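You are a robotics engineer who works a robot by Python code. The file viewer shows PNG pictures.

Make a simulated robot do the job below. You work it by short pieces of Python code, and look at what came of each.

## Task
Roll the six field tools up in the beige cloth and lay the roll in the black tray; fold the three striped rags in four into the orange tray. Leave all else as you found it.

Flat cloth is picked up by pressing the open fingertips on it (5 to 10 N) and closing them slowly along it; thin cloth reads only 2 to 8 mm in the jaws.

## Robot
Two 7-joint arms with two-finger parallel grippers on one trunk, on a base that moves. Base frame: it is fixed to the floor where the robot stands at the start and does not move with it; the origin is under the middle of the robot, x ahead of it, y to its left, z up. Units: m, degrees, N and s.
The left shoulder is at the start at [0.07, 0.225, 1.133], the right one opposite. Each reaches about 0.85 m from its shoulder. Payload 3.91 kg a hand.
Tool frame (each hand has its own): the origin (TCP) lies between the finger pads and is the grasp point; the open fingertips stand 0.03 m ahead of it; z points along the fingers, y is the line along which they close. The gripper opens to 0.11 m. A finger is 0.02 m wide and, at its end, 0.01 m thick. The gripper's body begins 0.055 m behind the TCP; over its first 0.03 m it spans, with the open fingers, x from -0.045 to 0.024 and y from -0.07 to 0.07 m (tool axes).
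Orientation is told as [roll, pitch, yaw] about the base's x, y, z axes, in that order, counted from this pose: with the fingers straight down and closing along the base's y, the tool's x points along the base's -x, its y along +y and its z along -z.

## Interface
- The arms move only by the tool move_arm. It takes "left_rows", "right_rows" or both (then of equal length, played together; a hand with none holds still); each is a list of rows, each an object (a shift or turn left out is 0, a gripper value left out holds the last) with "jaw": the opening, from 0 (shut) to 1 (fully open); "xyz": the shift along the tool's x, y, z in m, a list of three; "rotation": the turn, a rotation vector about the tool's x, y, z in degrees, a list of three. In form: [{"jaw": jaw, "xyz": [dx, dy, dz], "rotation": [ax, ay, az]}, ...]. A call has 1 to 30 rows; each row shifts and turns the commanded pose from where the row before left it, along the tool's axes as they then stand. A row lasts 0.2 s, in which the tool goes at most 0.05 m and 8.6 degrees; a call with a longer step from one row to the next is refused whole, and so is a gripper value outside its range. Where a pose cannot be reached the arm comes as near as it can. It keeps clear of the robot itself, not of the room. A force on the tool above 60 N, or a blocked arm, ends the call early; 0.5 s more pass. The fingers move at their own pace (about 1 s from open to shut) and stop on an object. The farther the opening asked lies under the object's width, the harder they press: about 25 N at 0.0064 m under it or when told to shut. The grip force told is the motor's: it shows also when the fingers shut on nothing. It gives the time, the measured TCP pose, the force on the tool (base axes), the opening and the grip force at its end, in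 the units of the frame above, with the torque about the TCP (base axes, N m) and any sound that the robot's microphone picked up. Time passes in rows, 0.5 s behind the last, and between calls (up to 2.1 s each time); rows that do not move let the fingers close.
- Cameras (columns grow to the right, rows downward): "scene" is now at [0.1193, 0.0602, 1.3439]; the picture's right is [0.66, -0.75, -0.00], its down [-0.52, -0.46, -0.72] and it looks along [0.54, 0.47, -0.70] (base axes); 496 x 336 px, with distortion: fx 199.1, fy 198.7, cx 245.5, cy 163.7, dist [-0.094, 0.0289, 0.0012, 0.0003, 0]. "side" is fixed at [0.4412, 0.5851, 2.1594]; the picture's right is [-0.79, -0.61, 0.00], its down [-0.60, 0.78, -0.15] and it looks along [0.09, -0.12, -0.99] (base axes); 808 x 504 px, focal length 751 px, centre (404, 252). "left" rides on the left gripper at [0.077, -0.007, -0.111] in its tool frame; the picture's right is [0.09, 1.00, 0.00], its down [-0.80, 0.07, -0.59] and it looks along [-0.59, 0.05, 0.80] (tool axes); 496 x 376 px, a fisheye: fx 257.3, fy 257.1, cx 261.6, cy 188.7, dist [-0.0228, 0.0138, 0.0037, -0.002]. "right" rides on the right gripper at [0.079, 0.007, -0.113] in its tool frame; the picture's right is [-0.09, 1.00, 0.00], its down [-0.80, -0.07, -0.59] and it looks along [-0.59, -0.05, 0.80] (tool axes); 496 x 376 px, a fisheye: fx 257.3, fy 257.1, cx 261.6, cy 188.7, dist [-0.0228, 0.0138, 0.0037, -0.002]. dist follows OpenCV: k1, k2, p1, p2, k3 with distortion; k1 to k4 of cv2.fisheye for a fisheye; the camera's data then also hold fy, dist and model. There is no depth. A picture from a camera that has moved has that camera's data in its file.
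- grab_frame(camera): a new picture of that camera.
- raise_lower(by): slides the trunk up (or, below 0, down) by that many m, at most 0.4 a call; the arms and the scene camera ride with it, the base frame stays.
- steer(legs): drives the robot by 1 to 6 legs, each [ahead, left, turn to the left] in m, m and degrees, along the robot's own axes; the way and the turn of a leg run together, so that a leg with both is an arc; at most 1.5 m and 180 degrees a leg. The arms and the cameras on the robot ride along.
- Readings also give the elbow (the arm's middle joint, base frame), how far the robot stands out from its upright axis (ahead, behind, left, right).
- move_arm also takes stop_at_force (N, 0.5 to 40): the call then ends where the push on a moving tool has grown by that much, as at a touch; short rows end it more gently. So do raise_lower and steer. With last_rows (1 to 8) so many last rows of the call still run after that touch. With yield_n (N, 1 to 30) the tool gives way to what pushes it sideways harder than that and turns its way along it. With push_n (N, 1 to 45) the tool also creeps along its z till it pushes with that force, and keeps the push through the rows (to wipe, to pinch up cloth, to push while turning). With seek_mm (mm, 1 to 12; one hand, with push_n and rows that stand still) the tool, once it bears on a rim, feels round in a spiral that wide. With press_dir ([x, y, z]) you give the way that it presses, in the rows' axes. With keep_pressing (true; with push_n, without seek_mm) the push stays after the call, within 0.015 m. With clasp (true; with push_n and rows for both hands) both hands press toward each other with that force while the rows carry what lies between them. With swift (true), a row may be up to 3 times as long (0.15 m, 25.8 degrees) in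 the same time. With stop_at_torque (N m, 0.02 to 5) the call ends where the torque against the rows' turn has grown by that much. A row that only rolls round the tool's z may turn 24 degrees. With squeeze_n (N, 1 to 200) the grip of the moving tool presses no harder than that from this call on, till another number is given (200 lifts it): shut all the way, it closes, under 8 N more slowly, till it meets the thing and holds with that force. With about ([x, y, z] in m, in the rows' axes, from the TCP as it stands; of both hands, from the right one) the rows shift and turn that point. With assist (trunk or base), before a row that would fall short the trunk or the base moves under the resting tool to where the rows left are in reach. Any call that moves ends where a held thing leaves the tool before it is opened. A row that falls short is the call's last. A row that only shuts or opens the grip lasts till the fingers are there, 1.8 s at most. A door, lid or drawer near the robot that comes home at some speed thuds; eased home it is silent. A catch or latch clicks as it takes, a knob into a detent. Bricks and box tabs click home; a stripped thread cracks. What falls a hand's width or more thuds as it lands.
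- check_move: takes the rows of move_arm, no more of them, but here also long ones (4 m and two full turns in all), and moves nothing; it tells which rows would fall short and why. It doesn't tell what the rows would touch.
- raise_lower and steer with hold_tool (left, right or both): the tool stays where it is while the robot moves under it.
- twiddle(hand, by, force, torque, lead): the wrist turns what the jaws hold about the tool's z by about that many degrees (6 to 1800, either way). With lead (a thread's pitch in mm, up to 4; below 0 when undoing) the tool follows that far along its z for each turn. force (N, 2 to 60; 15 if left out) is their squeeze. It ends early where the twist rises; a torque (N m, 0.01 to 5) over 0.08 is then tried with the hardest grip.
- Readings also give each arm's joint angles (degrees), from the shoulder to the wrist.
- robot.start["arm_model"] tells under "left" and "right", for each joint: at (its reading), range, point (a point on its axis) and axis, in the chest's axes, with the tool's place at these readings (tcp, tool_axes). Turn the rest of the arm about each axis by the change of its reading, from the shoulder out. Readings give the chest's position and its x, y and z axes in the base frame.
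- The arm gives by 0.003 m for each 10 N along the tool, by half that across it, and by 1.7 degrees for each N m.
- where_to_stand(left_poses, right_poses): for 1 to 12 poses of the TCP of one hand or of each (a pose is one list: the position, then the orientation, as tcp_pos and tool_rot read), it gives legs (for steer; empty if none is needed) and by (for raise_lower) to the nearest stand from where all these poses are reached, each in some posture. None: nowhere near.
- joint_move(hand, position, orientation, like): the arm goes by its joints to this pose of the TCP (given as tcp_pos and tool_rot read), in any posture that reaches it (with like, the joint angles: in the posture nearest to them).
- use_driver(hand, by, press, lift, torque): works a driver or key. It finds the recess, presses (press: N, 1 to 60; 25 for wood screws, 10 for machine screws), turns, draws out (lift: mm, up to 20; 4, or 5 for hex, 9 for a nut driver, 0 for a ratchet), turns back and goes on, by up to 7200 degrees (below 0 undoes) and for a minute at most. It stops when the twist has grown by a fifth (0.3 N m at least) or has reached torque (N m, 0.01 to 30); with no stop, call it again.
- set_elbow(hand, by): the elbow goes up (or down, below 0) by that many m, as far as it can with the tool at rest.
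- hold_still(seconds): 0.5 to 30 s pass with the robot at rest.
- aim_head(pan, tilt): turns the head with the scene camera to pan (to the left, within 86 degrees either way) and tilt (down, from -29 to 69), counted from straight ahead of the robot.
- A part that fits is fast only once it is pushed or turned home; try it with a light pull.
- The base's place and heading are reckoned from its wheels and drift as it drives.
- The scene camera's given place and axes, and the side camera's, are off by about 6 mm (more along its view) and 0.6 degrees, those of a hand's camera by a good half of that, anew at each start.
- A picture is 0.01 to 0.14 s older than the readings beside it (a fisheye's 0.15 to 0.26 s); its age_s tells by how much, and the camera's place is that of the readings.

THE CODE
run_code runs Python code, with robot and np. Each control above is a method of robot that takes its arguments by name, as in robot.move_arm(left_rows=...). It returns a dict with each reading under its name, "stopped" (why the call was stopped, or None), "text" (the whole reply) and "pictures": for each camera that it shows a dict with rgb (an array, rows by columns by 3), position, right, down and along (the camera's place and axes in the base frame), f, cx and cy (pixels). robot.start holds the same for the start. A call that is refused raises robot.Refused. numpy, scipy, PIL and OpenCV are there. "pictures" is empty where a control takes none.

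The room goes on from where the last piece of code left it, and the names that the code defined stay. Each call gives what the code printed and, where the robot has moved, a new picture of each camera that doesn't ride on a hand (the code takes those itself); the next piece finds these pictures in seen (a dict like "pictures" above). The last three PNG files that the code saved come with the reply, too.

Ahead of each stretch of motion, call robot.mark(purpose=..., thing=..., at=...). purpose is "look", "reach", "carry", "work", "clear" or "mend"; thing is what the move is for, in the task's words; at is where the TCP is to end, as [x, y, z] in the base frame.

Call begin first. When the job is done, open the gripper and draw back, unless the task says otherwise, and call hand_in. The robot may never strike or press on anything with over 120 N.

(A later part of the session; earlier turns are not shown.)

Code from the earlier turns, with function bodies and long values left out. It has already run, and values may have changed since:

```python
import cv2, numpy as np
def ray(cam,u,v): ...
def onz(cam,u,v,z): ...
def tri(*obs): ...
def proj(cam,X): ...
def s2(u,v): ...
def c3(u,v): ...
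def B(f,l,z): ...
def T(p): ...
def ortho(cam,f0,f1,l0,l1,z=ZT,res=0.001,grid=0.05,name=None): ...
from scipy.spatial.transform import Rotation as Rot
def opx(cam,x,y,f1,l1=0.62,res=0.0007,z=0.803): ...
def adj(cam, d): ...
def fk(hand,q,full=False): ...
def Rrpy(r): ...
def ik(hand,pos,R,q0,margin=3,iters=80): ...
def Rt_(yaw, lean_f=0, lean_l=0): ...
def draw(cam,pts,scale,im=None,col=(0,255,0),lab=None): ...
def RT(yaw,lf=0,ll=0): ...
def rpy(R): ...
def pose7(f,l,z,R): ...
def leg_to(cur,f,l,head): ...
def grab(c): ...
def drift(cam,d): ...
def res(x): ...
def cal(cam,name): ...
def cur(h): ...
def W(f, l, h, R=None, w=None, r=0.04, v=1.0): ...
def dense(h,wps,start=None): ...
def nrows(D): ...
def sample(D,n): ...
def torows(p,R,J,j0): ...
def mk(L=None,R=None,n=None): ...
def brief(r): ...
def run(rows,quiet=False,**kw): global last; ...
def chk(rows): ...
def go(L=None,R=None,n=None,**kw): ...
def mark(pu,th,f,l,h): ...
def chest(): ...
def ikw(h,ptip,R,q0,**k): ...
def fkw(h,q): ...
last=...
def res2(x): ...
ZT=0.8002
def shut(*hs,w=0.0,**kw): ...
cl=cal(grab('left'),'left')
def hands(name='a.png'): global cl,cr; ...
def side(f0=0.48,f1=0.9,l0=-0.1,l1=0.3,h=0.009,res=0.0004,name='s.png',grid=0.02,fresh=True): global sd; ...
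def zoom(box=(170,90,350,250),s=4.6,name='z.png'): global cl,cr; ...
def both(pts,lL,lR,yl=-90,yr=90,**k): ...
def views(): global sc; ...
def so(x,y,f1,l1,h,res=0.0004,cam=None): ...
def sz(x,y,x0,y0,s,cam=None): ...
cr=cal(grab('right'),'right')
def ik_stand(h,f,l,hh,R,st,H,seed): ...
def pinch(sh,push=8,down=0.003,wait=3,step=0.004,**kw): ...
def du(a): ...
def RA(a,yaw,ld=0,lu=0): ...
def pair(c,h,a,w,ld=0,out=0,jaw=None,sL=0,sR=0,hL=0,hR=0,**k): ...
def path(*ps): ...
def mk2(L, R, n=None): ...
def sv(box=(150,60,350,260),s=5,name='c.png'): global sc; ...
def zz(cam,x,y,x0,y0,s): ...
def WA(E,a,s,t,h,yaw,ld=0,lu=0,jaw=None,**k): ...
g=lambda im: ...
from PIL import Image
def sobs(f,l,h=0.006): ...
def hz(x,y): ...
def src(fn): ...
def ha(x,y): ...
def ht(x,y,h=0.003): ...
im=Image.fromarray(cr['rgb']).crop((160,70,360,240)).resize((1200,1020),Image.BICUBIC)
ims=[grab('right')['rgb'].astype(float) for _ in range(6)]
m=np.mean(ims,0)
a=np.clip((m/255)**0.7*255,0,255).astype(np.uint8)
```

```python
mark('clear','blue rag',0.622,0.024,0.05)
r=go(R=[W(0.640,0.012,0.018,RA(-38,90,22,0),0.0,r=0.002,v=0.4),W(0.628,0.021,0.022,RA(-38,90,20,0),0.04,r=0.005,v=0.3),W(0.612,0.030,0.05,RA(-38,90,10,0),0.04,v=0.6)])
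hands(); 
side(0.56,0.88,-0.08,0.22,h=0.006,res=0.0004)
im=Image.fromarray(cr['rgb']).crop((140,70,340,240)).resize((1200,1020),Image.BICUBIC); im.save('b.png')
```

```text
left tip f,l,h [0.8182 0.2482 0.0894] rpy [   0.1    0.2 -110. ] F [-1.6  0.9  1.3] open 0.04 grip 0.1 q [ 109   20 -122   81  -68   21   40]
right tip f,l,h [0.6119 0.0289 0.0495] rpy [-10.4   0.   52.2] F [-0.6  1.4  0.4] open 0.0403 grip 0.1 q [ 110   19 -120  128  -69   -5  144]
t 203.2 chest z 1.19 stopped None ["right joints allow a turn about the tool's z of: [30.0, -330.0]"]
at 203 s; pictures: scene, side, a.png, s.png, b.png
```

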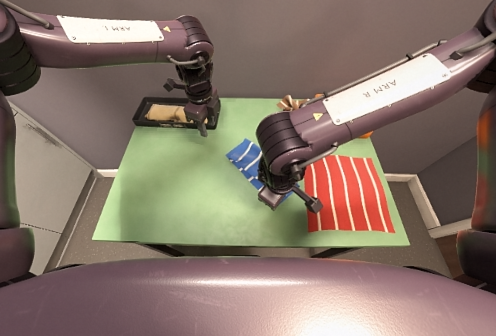

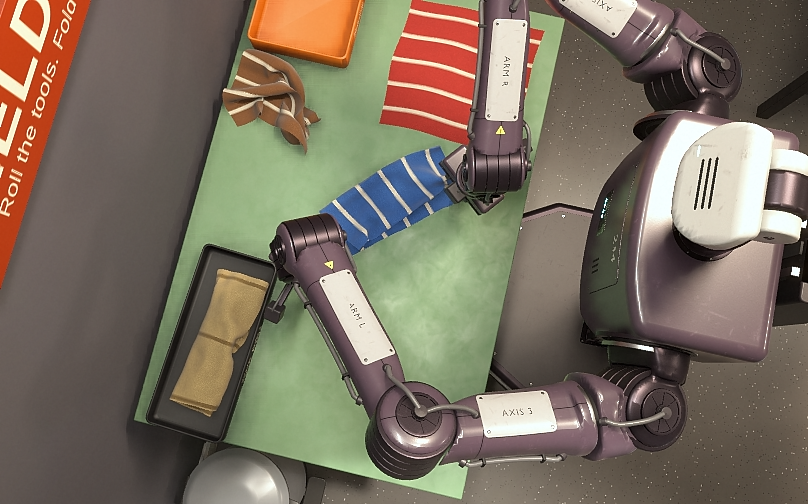

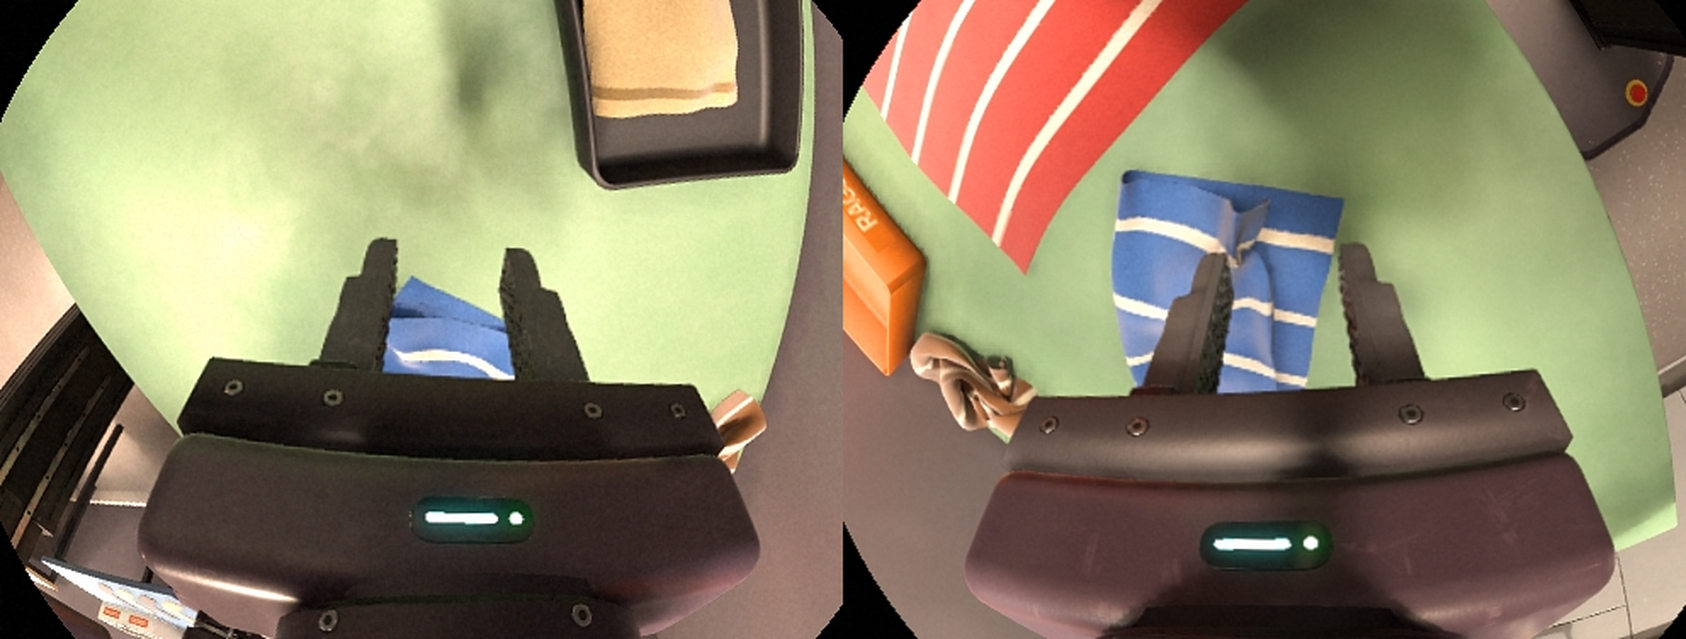

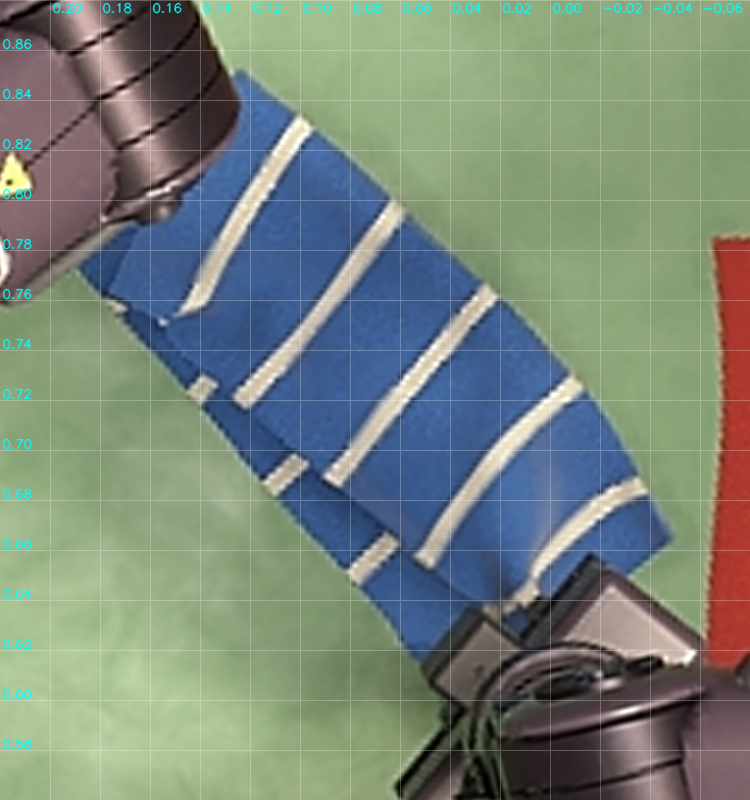

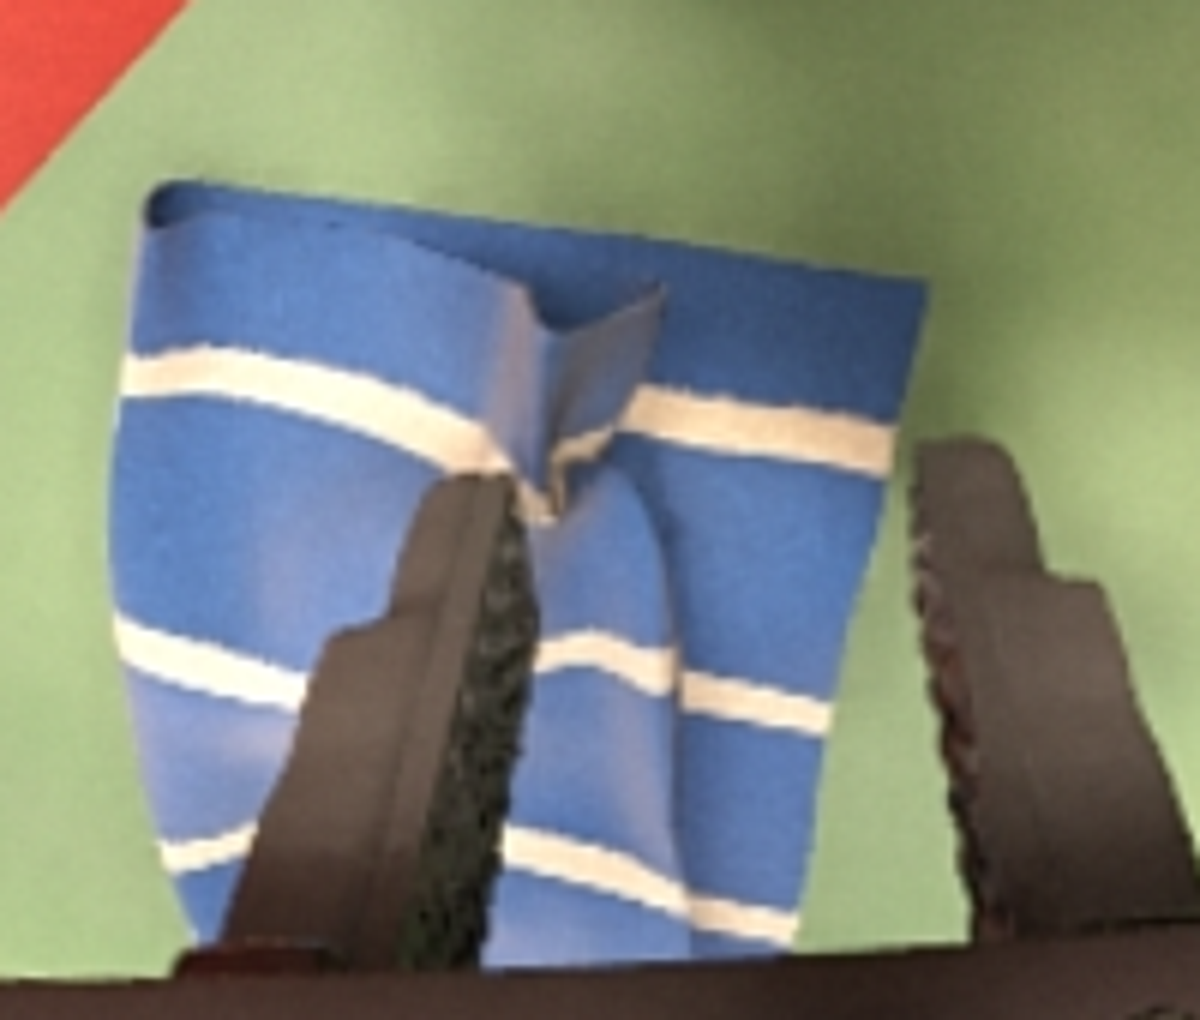

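```python
print(src(ik_stand)[:3500])
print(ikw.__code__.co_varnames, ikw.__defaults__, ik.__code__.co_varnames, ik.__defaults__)
print(last.keys())
```

```text
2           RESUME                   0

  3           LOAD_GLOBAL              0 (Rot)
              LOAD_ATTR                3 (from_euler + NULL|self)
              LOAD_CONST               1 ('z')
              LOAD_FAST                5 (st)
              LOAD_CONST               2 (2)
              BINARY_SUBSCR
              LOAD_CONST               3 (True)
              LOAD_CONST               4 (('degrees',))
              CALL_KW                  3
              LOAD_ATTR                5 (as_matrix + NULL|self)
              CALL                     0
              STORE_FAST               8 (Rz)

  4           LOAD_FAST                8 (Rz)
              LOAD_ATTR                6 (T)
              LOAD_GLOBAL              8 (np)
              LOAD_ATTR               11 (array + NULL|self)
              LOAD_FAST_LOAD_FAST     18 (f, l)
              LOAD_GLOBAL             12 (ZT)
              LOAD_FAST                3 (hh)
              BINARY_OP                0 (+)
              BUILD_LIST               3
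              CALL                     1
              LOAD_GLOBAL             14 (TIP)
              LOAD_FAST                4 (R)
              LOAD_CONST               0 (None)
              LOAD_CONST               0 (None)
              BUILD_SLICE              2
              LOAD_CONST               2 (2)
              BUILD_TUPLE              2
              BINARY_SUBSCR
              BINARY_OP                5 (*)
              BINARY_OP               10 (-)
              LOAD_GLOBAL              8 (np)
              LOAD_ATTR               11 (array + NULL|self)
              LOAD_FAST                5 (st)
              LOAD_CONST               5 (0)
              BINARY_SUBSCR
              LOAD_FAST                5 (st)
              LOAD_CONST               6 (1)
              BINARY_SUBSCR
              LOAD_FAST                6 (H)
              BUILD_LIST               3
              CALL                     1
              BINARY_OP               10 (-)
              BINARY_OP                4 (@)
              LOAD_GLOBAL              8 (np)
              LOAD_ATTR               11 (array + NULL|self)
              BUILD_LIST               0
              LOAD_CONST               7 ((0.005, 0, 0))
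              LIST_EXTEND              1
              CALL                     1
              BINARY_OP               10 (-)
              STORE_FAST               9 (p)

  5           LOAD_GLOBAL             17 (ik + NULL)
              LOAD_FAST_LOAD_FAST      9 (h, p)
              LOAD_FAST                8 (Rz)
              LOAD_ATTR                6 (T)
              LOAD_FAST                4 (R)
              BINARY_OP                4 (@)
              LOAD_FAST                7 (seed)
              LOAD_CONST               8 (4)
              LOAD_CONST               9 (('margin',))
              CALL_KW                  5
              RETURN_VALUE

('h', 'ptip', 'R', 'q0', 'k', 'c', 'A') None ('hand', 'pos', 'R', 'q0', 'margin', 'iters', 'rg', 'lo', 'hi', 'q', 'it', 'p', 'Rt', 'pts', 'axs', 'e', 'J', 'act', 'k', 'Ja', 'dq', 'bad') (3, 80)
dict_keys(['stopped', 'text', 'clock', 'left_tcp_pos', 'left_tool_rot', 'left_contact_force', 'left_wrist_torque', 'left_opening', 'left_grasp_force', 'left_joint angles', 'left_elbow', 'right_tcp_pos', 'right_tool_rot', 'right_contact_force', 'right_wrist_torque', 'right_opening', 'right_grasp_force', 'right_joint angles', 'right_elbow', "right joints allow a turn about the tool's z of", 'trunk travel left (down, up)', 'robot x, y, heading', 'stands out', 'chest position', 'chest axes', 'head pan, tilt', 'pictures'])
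at 203 s; pictures: none, as the robot has not moved
```

```python
print(np.round(RT(0),3))
RzT=Rot.from_euler('z',-24.6,degrees=True).as_matrix()
qL=np.array(last['left_joint angles'],float); qR=np.array(last['right_joint angles'],float)
print(ik_stand('left',0.818,0.248,0.089,RzT@RT(-110),(0.265,0.116,1.2),1.19,qL))
print(ik_stand('right',0.612,0.029,0.05,RzT@RA(-38,90,10,0),(0.265,0.116,1.2),1.19,qR))
print(last['trunk travel left (down, up)'],last['stands out'])
print([ (j['range']) for j in robot.start['arm_model']['left']['joints']] if 'joints' in robot.start['arm_model']['left'] else robot.start['arm_model']['left'])
```

```text
[[-0.909 -0.416  0.   ]
 [-0.416  0.909  0.   ]
 [ 0.     0.    -1.   ]]
(array([ 108.4414,   19.1756, -122.1854,   79.8382,  -67.31  ,   21.7929,   38.8546]), np.float64(0.00010262008415875051))
(array([ 109.7867,   18.7782, -119.5976,  127.3428,  -68.8349,   -4.0328,  143.4315]), np.float64(4.844344788244022e-05))
[-0.685, 0.255] [0.62, 0.26, 0.39, 0.38]
{'at': [3.0, 134.87, -7.49, 103.36, -74.0, 42.48, 105.4], 'range': [[-66.0, 170.0], [-23.0, 147.0], [-147.0, 147.0], [2.0, 144.0], [-84.0, 84.0], [-115.0, 115.0], [-172.0, 172.0]], 'point': [[0.0664, 0.1523, 0.0008], [0.0664, 0.2223, 0.0009], [0.0629, 0.2859, 0.0645], [0.0746, 0.4363, 0.212], [0.3569, 0.4294, 0.1689], [0.3706, 0.4784, 0.1138], [0.3708, 0.4786, 0.0588]], 'axis': [[0.0, -1.0, -0.0024], [0.9985, -0.0001, 0.0555], [0.0391, -0.707, -0.7061], [-0.0911, 0.7012, -0.7071], [-0.1918, -0.7091, -0.6785], [-0.9645, 0.2642, -0.0035], [-0.0045, -0.0033, 1.0]], 'slides': [False, False, False, False, False, False, False], 'tcp': [0.3714, 0.479, -0.0762], 'tool_axes': [[-1.0, -0.0014, -0.0045], [-0.0015, 1.0, 0.0033], [0.0045, 0.0033, -1.0]]}
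at 203 s; pictures: none, as the robot has not moved
```

```python
SEED={'left':np.array([108,20,-120,95,-68,10,70.]),'right':np.array([108,20,-120,95,-68,10,70.])}
def reach(h,f,l,hh,R,st,H=1.19):
    best=None
    for s7 in (70,130,10):
        s=SEED[h].copy(); s[6]=s7
        q,e=ik_stand(h,f,l,hh,RzT@R,st,H,s)
        if best is None or e<best[1]-1e-4: best=(q,e)
        if e<5e-4: break
    return best
def pp(c,h,a,w,ld=0,out=0):
    d,u=du(a); c=np.array(c)
    return [('left',*(c+u*w/2),h,RA(a,-90,ld,-out)),('right',*(c-u*w/2),h,RA(a,90,ld,out))]
print(du(46.5))
K={'blue pinch':pp((0.725,0.062),0,46.5,0.068,0,12),'blue up':pp((0.725,0.062),0.17,46.5,0.068,0,12),
   'tray far':pp((1.02,-0.247),0.12,0,0.068,20,12),'tray far up':pp((1.0,-0.247),0.18,0,0.068,20,12),'tray near':pp((0.93,-0.247),0.02,0,0.068,20,12),
   'red pinch':pp((0.653,-0.195),0,0,0.19),'red up':pp((0.653,-0.195),0.15,0,0.19),
   'brown':[('left',0.905,0.02,0,RT(-90)),('right',0.90,-0.045,0,RT(90))]}
for st,H in [((0.32,-0.02,-12),1.19),((0.32,-0.05,-8),1.19),((0.31,-0.08,-5),1.19),((0.32,-0.02,-12),1.22)]:
    print('stand',st,H)
    for k,ps in K.items():
        o=[reach(*p,st,H) for p in ps]
        print('  %-12s'%k,*[(np.round(q).astype(int).tolist(),round(float(e),4)) for q,e in o])
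```

```text
(array([0.6884, 0.7254]), array([-0.7254,  0.6884]))
stand (0.32, -0.02, -12) 1.19
  blue pinch   ([97, 60, -124, 132, -56, -22, 124], 0.0) ([96, -15, -121, 70, -55, 27, 31], 0.0002)
  blue up      ([118, 63, -103, 140, -80, 11, 136], 0.0094) ([115, -10, -108, 76, -66, 40, 33], 0.0001)
  tray far     ([96, -14, -123, 27, -56, 22, 66], 0.0001) ([100, 10, -124, 42, -48, 32, 35], 0.0002)
  tray far up  ([105, -9, -117, 40, -61, 20, 69], 0.0002) ([108, 15, -121, 52, -54, 30, 36], 0.0)
  tray near    ([92, -3, -118, 60, -50, -1, 79], 0.0) ([97, 27, -124, 73, -39, 11, 41], 0.0)
  red pinch    ([95, 9, -114, 109, -66, -3, 111], 0.0) ([106, 44, -130, 119, -60, -3, 59], 0.0)
  red up       ([112, 14, -99, 117, -76, 17, 115], 0.0001) ([125, 49, -118, 127, -76, 17, 62], 0.0)
  brown        ([98, 22, -124, 74, -61, 16, 66], 0.0) ([87, -19, -117, 35, -68, 19, 47], 0.0154)
stand (0.32, -0.05, -8) 1.19
  blue pinch   ([98, 61, -124, 131, -55, -20, 117], 0.0001) ([96, -15, -120, 69, -55, 26, 34], 0.0001)
  blue up      ([117, 65, -102, 140, -80, 10, 130], 0.0028) ([115, -10, -108, 76, -66, 39, 36], 0.0)
  tray far     ([97, -15, -122, 28, -55, 22, 64], 0.0003) ([102, 17, -122, 52, -49, 26, 39], 0.0)
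  tray far up  ([105, -10, -117, 41, -60, 20, 67], 0.0002) ([110, 21, -120, 60, -54, 25, 40], 0.0001)
  tray near    ([93, -3, -118, 61, -50, -1, 77], 0.0) ([98, 31, -124, 79, -39, 7, 45], 0.0)
  red pinch    ([95, 10, -114, 111, -66, -3, 107], 0.0) ([105, 45, -129, 123, -60, -5, 65], 0.0)
  red up       ([113, 15, -100, 119, -76, 17, 112], 0.0) ([125, 51, -117, 131, -77, 17, 69], 0.0001)
  brown        ([97, 19, -125, 72, -61, 17, 62], 0.0) ([88, -19, -121, 36, -67, 23, 52], 0.0114)
stand (0.31, -0.08, -5) 1.19
  blue pinch   ([99, 62, -124, 128, -55, -17, 110], 0.0) ([95, -17, -121, 64, -55, 28, 35], 0.0002)
  blue up      ([122, 67, -109, 137, -78, 10, 123], 0.0) ([114, -12, -109, 71, -67, 40, 36], 0.0001)
  tray far     ([96, -18, -125, 23, -54, 27, 61], 0.0002) ([102, 18, -122, 53, -49, 24, 42], 0.0002)
  tray far up  ([105, -11, -118, 38, -59, 23, 64], 0.0) ([110, 22, -119, 62, -54, 24, 43], 0.0001)
  tray near    ([93, -3, -118, 60, -49, 1, 73], 0.0) ([98, 32, -124, 80, -39, 6, 48], 0.0)
  red pinch    ([96, 12, -115, 112, -65, -3, 103], 0.0) ([104, 43, -128, 123, -61, -6, 70], 0.0)
  red up       ([113, 17, -101, 120, -75, 18, 107], 0.0) ([123, 49, -115, 131, -77, 17, 75], 0.0)
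  brown        ([97, 17, -126, 67, -61, 19, 58], 0.0001) ([89, -19, -125, 36, -63, 27, 58], 0.0163)
stand (0.32, -0.02, -12) 1.22
  blue pinch   ([93, 58, -126, 129, -51, -25, 120], 0.0) ([92, -17, -123, 66, -53, 26, 30], 0.0002)
  blue up      ([108, 64, -99, 140, -80, 3, 135], 0.0076) ([112, -11, -110, 76, -64, 37, 33], 0.0001)
  tray far     ([93, -15, -124, 25, -54, 21, 66], 0.0001) ([97, 10, -124, 41, -45, 30, 35], 0.0003)
  tray far up  ([102, -9, -118, 40, -59, 17, 69], 0.0002) ([105, 16, -121, 52, -51, 28, 36], 0.0)
  tray near    ([89, -4, -120, 56, -48, -2, 78], 0.0001) ([93, 26, -125, 70, -36, 11, 40], 0.0)
  red pinch    ([91, 8, -116, 106, -64, -6, 109], 0.0) ([102, 42, -132, 116, -56, -6, 57], 0.0)
  red up       ([109, 13, -102, 116, -75, 13, 115], 0.0001) ([121, 49, -121, 127, -73, 12, 62], 0.0)
  brown        ([94, 20, -125, 71, -59, 14, 65], 0.0) ([83, -19, -117, 33, -66, 16, 46], 0.0187)
at 203 s; pictures: none, as the robot has not moved
```

```python
C2=np.array([0.7305,0.059]); A2=47.4
for out,w in [(10,0.062),(13,0.062),(16,0.062)]:
    L,R=path(pair(C2,0.07,A2,w+0.06,0,out,0.04),pair(C2,0.03,A2,w,0,out,0.04),pair(C2,0.008,A2,w,0,out,0.04))
    rows=mk2(L,R)
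    print(out,w,len(rows['left_rows']))
    print(chk(rows))
print(L[0],R[0])
```

```text
10 0.062 14
14 rows: every row is in reach
{'stopped': None, 'text': 'every row is in reach', 'every row is in reach': '', 'pictures': {}}
13 0.062 14
14 rows: every row is in reach
{'stopped': None, 'text': 'every row is in reach', 'every row is in reach': '', 'pictures': {}}
16 0.062 15
15 rows: every row is in reach
{'stopped': None, 'text': 'every row is in reach', 'every row is in reach': '', 'pictures': {}}
{'p': array([0.5816, 0.3766, 0.8702]), 'R': array([[-0.9142,  0.309 ,  0.2621],
       [ 0.297 ,  0.9511, -0.0852],
       [-0.2756, -0.    , -0.9613]]), 'j': 0.36363636363636365, 'r': 0.04, 'v': 1.0} {'p': array([0.6977, 0.3389, 0.8702]), 'R': array([[ 0.9142, -0.309 , -0.2621],
       [-0.297 , -0.9511,  0.0852],
       [-0.2756,  0.    , -0.9613]]), 'j': 0.36363636363636365, 'r': 0.04, 'v': 1.0}
at 203 s; pictures: scene, side
```

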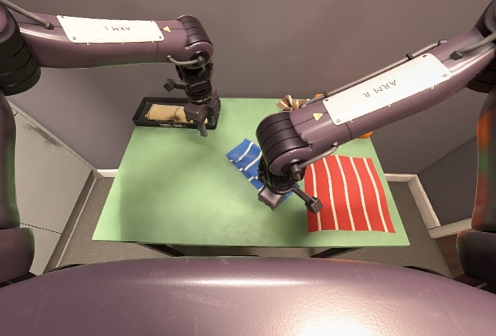

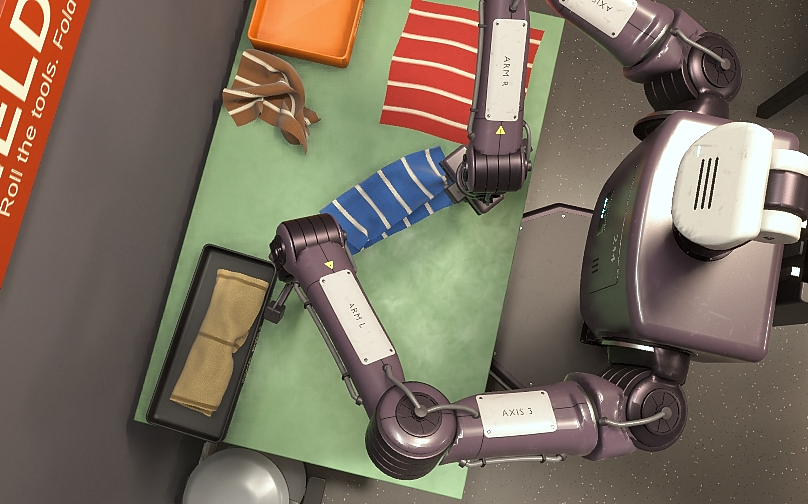

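```python
mark('reach','blue rag',C2[0],C2[1],0.009)
L,R=path(pair(C2,0.07,A2,0.125,0,14,0.04),pair(C2,0.03,A2,0.062,0,14,0.04,r=0.015),pair(C2,0.010,A2,0.062,0,14,0.04,v=0.5))
r=run(mk2(L,R))
hands(); sv()
```

```text
left tip f,l,h [0.7069 0.0794 0.0102] rpy [ -0.1 -13.8 -42.8] F [-1.1  1.5  1.7] open 0.04 grip 0.2 q [  90   14 -108  100  -62  -12  131]
right tip f,l,h [0.7531 0.0397 0.0103] rpy [  0.1 -14.5 137.2] F [-0.   2.3 -0.8] open 0.0403 grip 0.1 q [ 103   21 -127   86  -53   27   21]
t 207.3 chest z 1.1896 stopped None ["left joints allow a turn about the tool's z of: [330.0, -50.0]", "right joints allow a turn about the tool's z of: [160.0, -200.0]"]
at 207 s; pictures: scene, side, a.png, c.png
```

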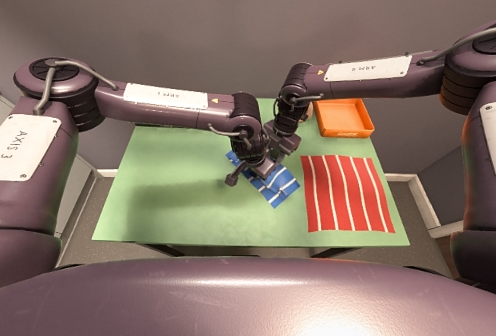

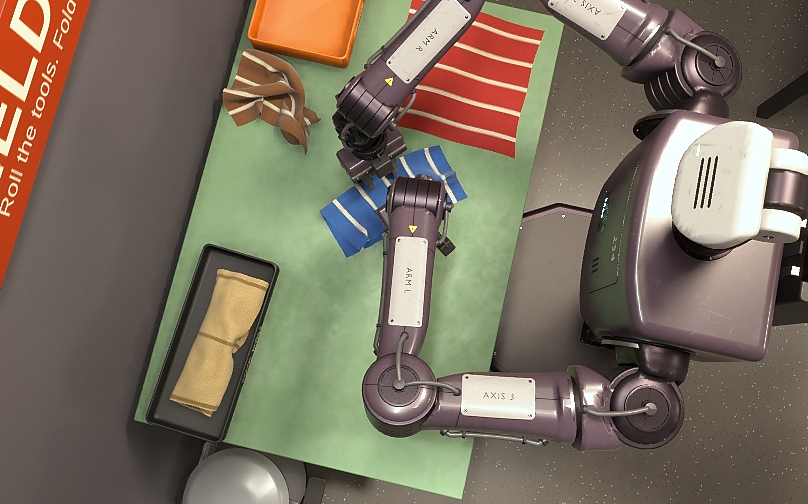

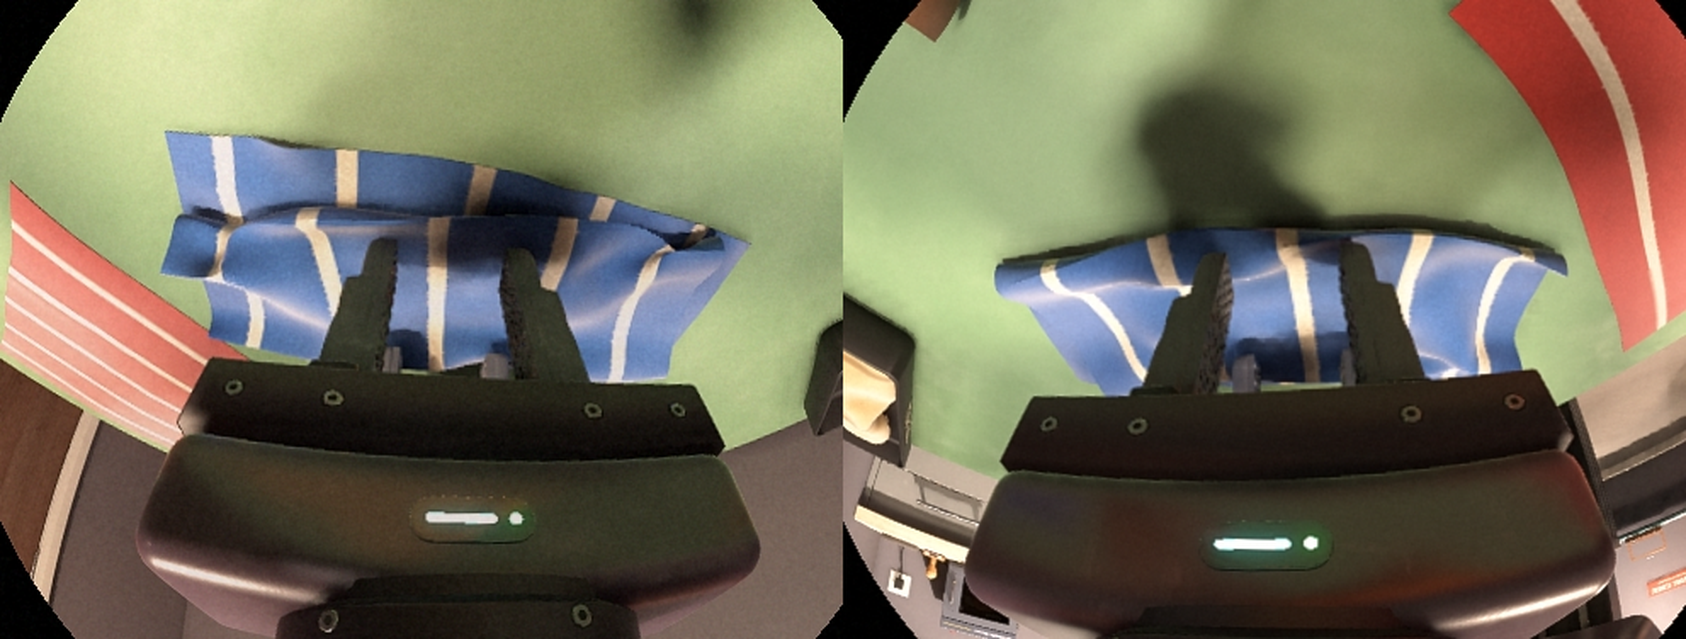

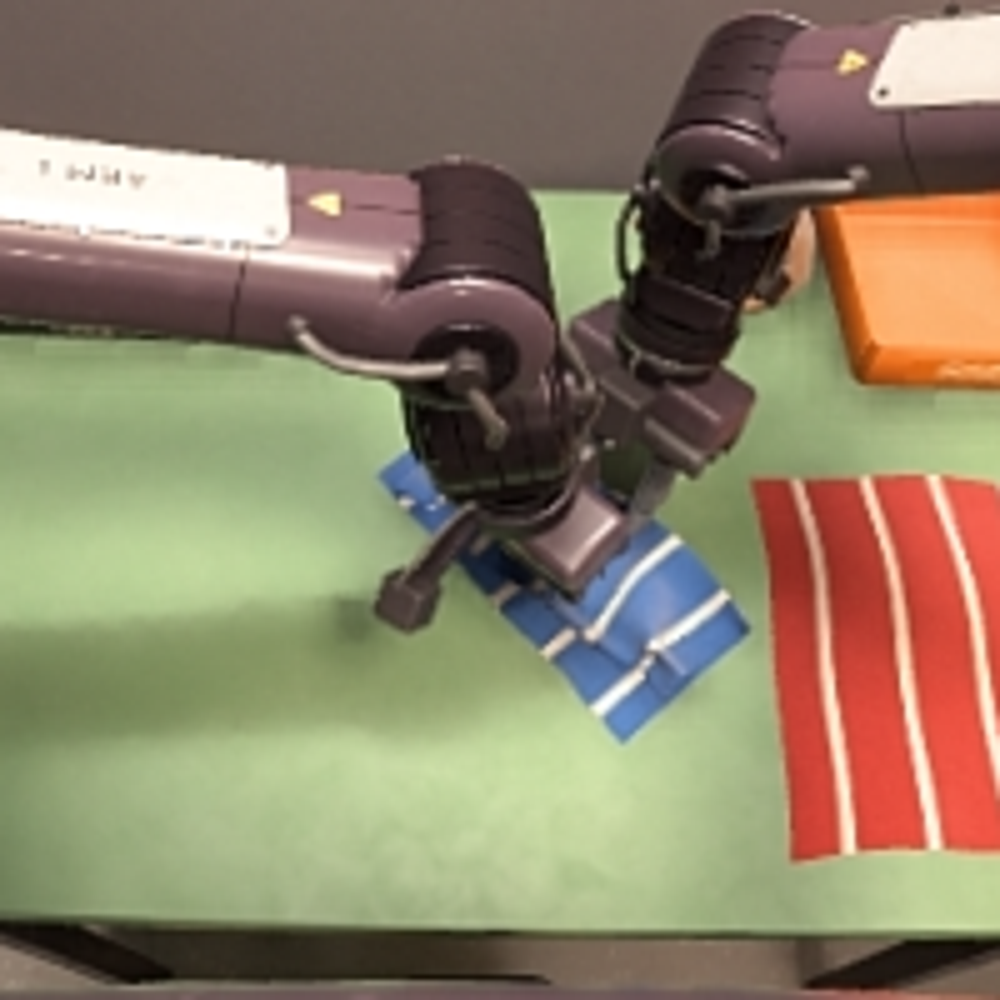

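```python
def avg(c,n=5,g=0.8):
    m=np.mean([grab(c)['rgb'].astype(float) for _ in range(n)],0)
    return Image.fromarray(np.clip((m/255)**g*255,0,255).astype(np.uint8))
a=avg('left')
a.crop((85,65,275,205)).resize((1520,1120),Image.LANCZOS).save('a.png')
a.crop((270,85,460,225)).resize((1520,1120),Image.LANCZOS).save('b.png')
```

```text
at 207 s; pictures: a.png, b.png
```

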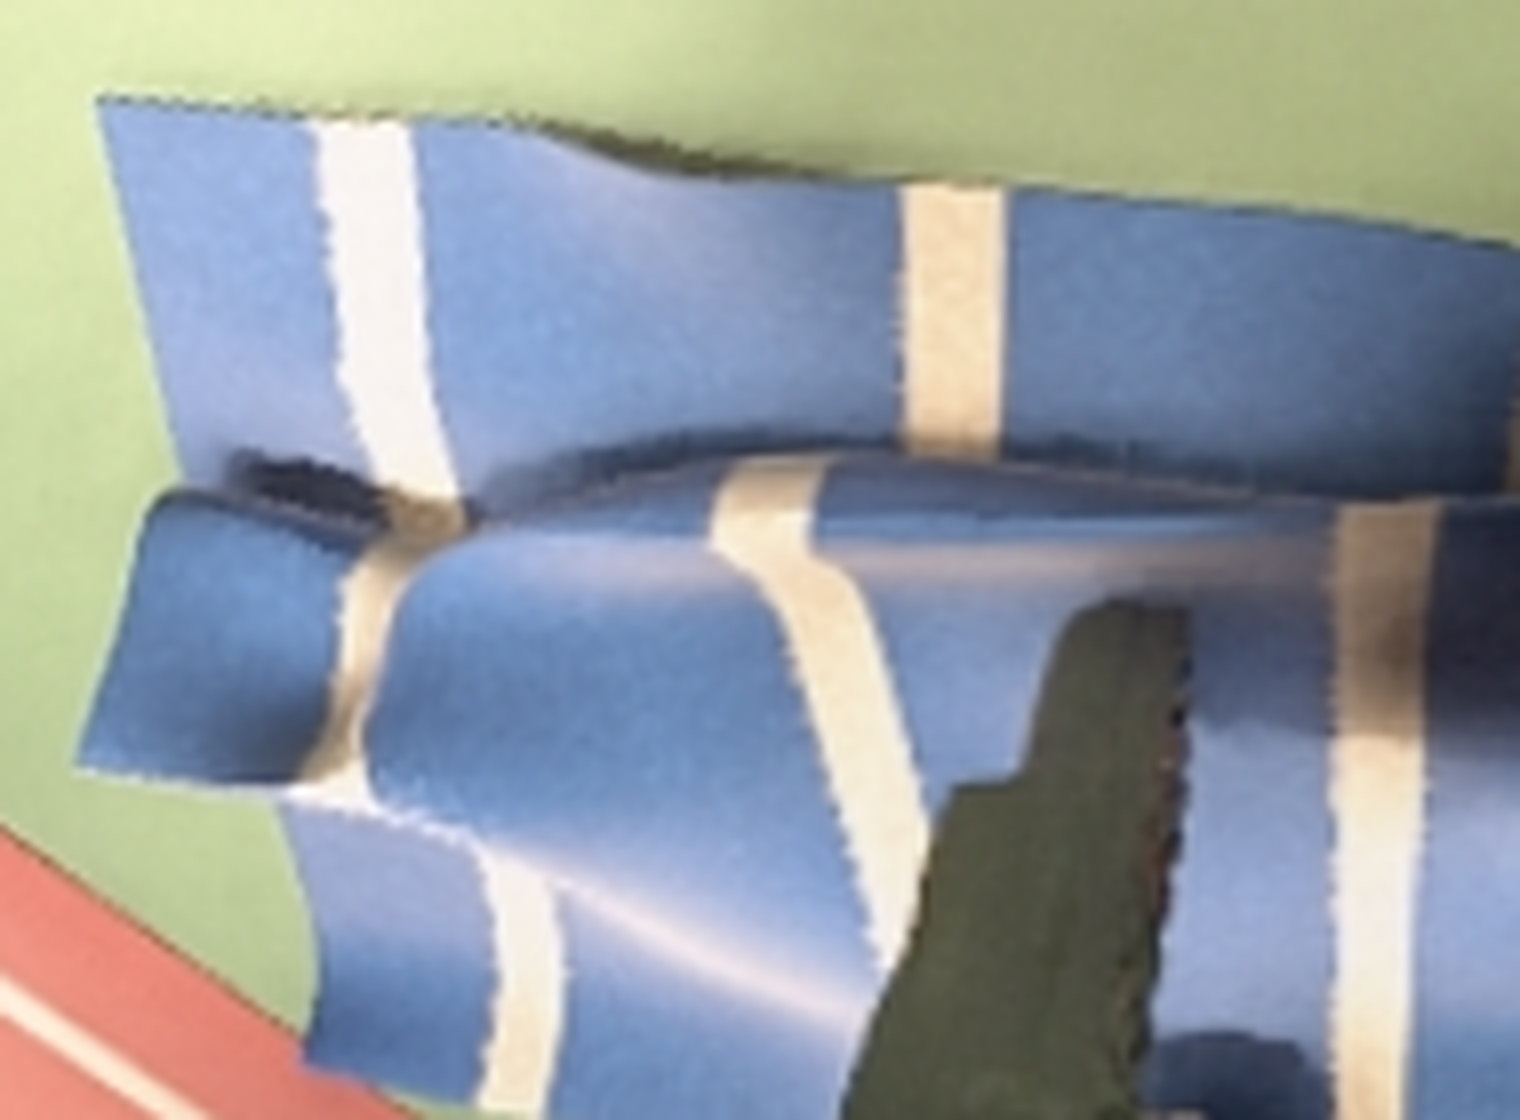

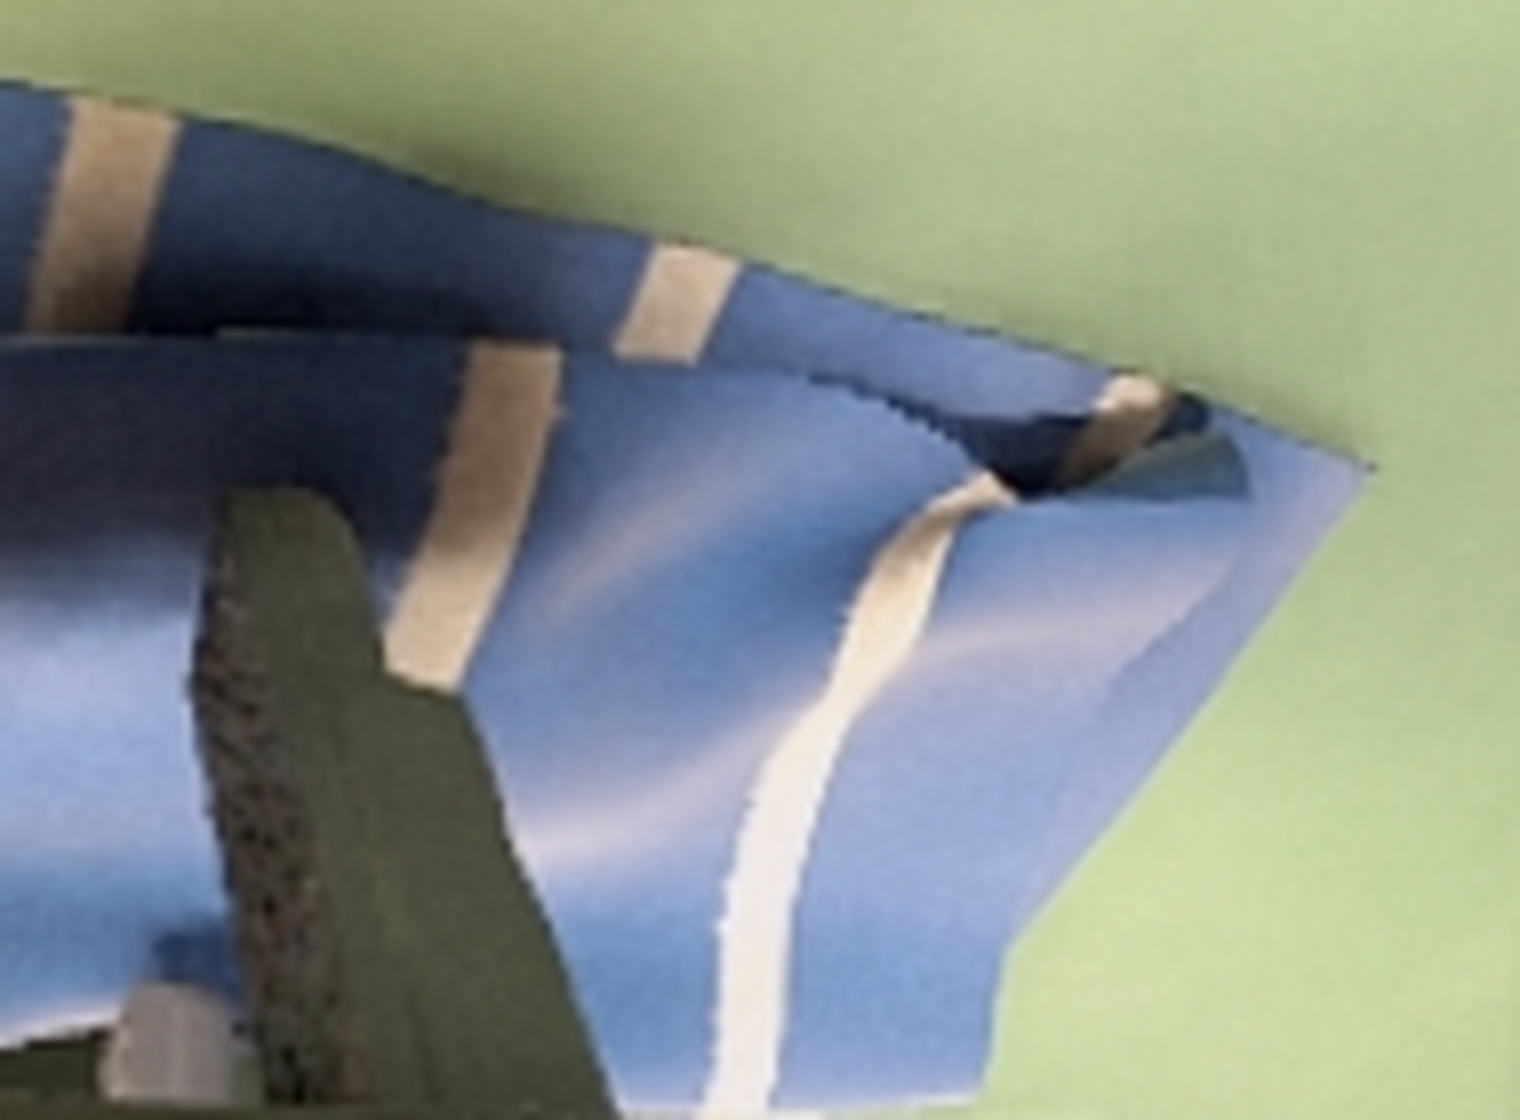

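```python
mark('work','blue rag',C2[0],C2[1],0.003)
r=pinch({'left':0,'right':0},push=8,down=0.005)
hands(); sv()
```

```text
left tip f,l,h [0.7097 0.0771 0.0041] rpy [  0.  -14.4 -42.5] F [-0.1  1.5  8.6] open 0.0022 grip 25.2 q [  89   13 -108   99  -61  -13  130]
right tip f,l,h [0.7507 0.0422 0.003 ] rpy [  0.  -14.4 137.5] F [-0.4  1.6  8.3] open 0.0019 grip 25.1 q [ 102   21 -127   86  -52   26   21]
t 213.5 chest z 1.1896 stopped None ["left joints allow a turn about the tool's z of: [170.0, -50.0]", "right joints allow a turn about the tool's z of: [170.0, -170.0]"]
at 214 s; pictures: scene, side, a.png, c.png
```

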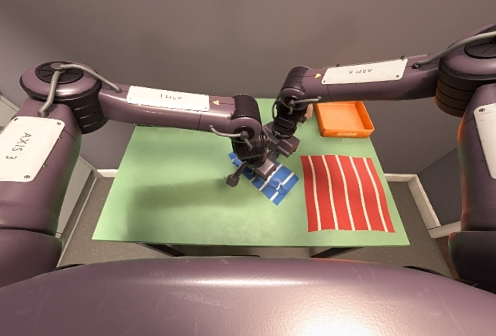

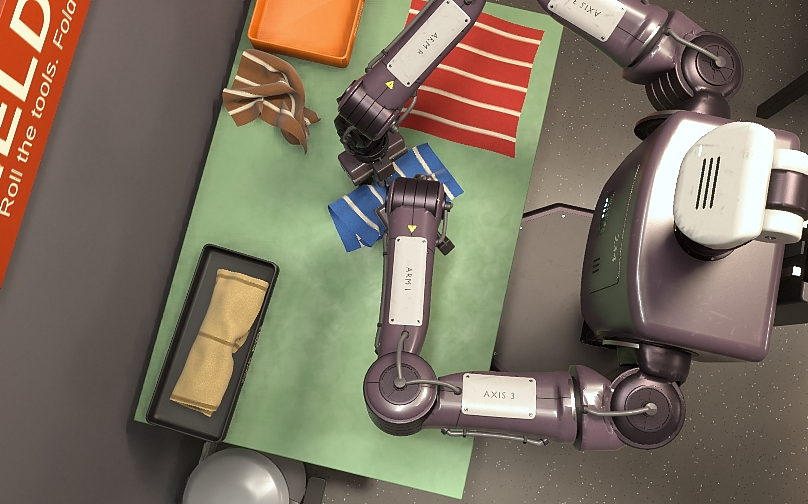

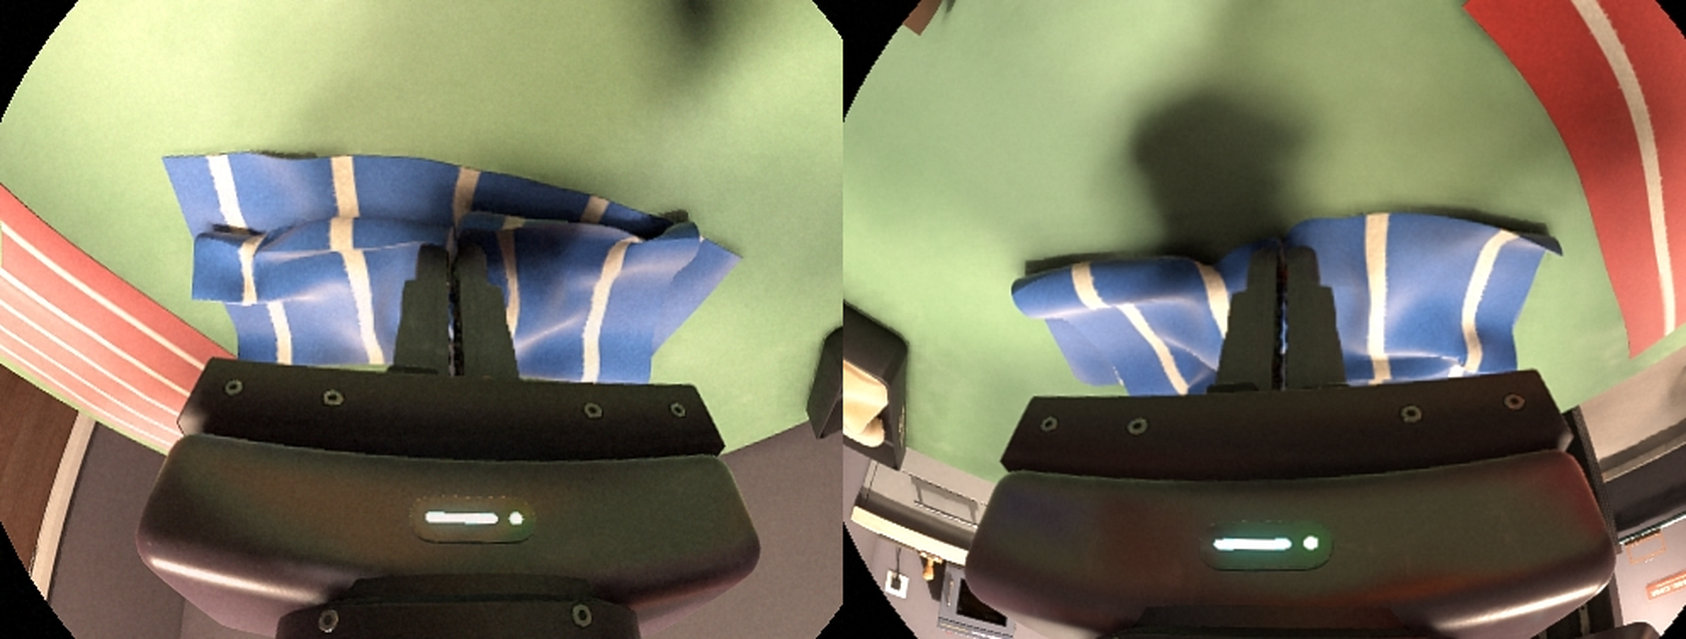

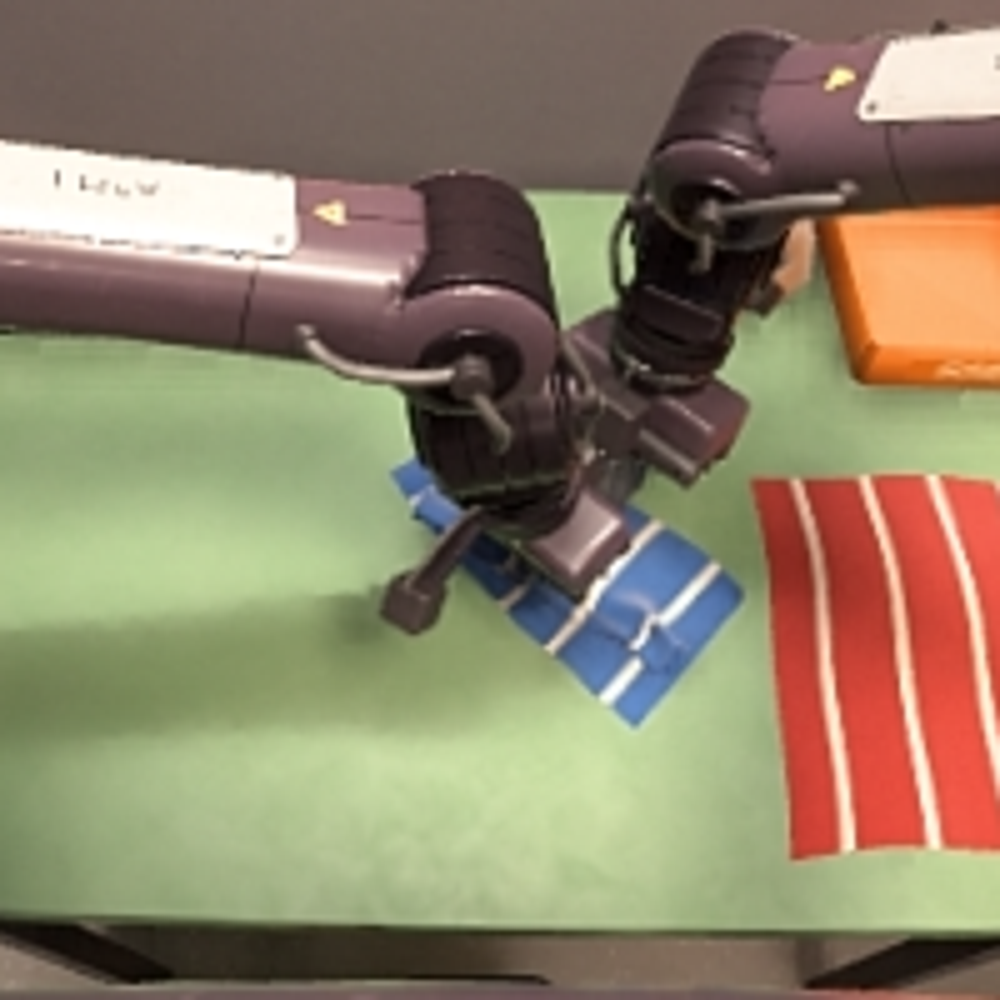

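```python
a=avg('left'); cl=grab('left')
a.crop((180,80,360,220)).resize((1440,1120),Image.LANCZOS).save('a.png')
b=avg('right'); cr=grab('right')
b.crop((170,100,350,240)).resize((1440,1120),Image.LANCZOS).save('b.png')
d2,u2=du(A2)
def su(p): 
    p=np.array(p[:2])-C2; return np.round([p@d2,p@u2],4)
for p in [(162,157),(217,156),(342,156),(469,169),(600,199),(741,257),(420,243),(470,215),(345,219)]: print(p,ht(*p),su(ht(*p)))
print('L',su(T(cur('left')[0])),'R',su(T(cur('right')[0])))
side(0.56,0.88,-0.08,0.22,h=0.004,res=0.0004)
```

```text
(162, 157) [0.6086 0.0308] [-0.1033  0.0706]
(217, 156) [0.6251 0.0471] [-0.0801  0.0695]
(342, 156) [0.6554 0.0792] [-0.036  0.069]
(469, 169) [0.6838 0.1073] [0.0039 0.0671]
(600, 199) [0.718  0.1373] [0.0492 0.0622]
(741, 257) [0.7781 0.1817] [0.1225 0.048 ]
(420, 243) [0.6985 0.0752] [-0.0097  0.0345]
(470, 215) [0.6989 0.0969] [0.0065 0.0489]
(345, 219) [0.6738 0.0616] [-0.0365  0.0435]
L [-0.0008  0.0275] R [ 0.0013 -0.0262]
at 214 s; pictures: a.png, b.png, s.png
```

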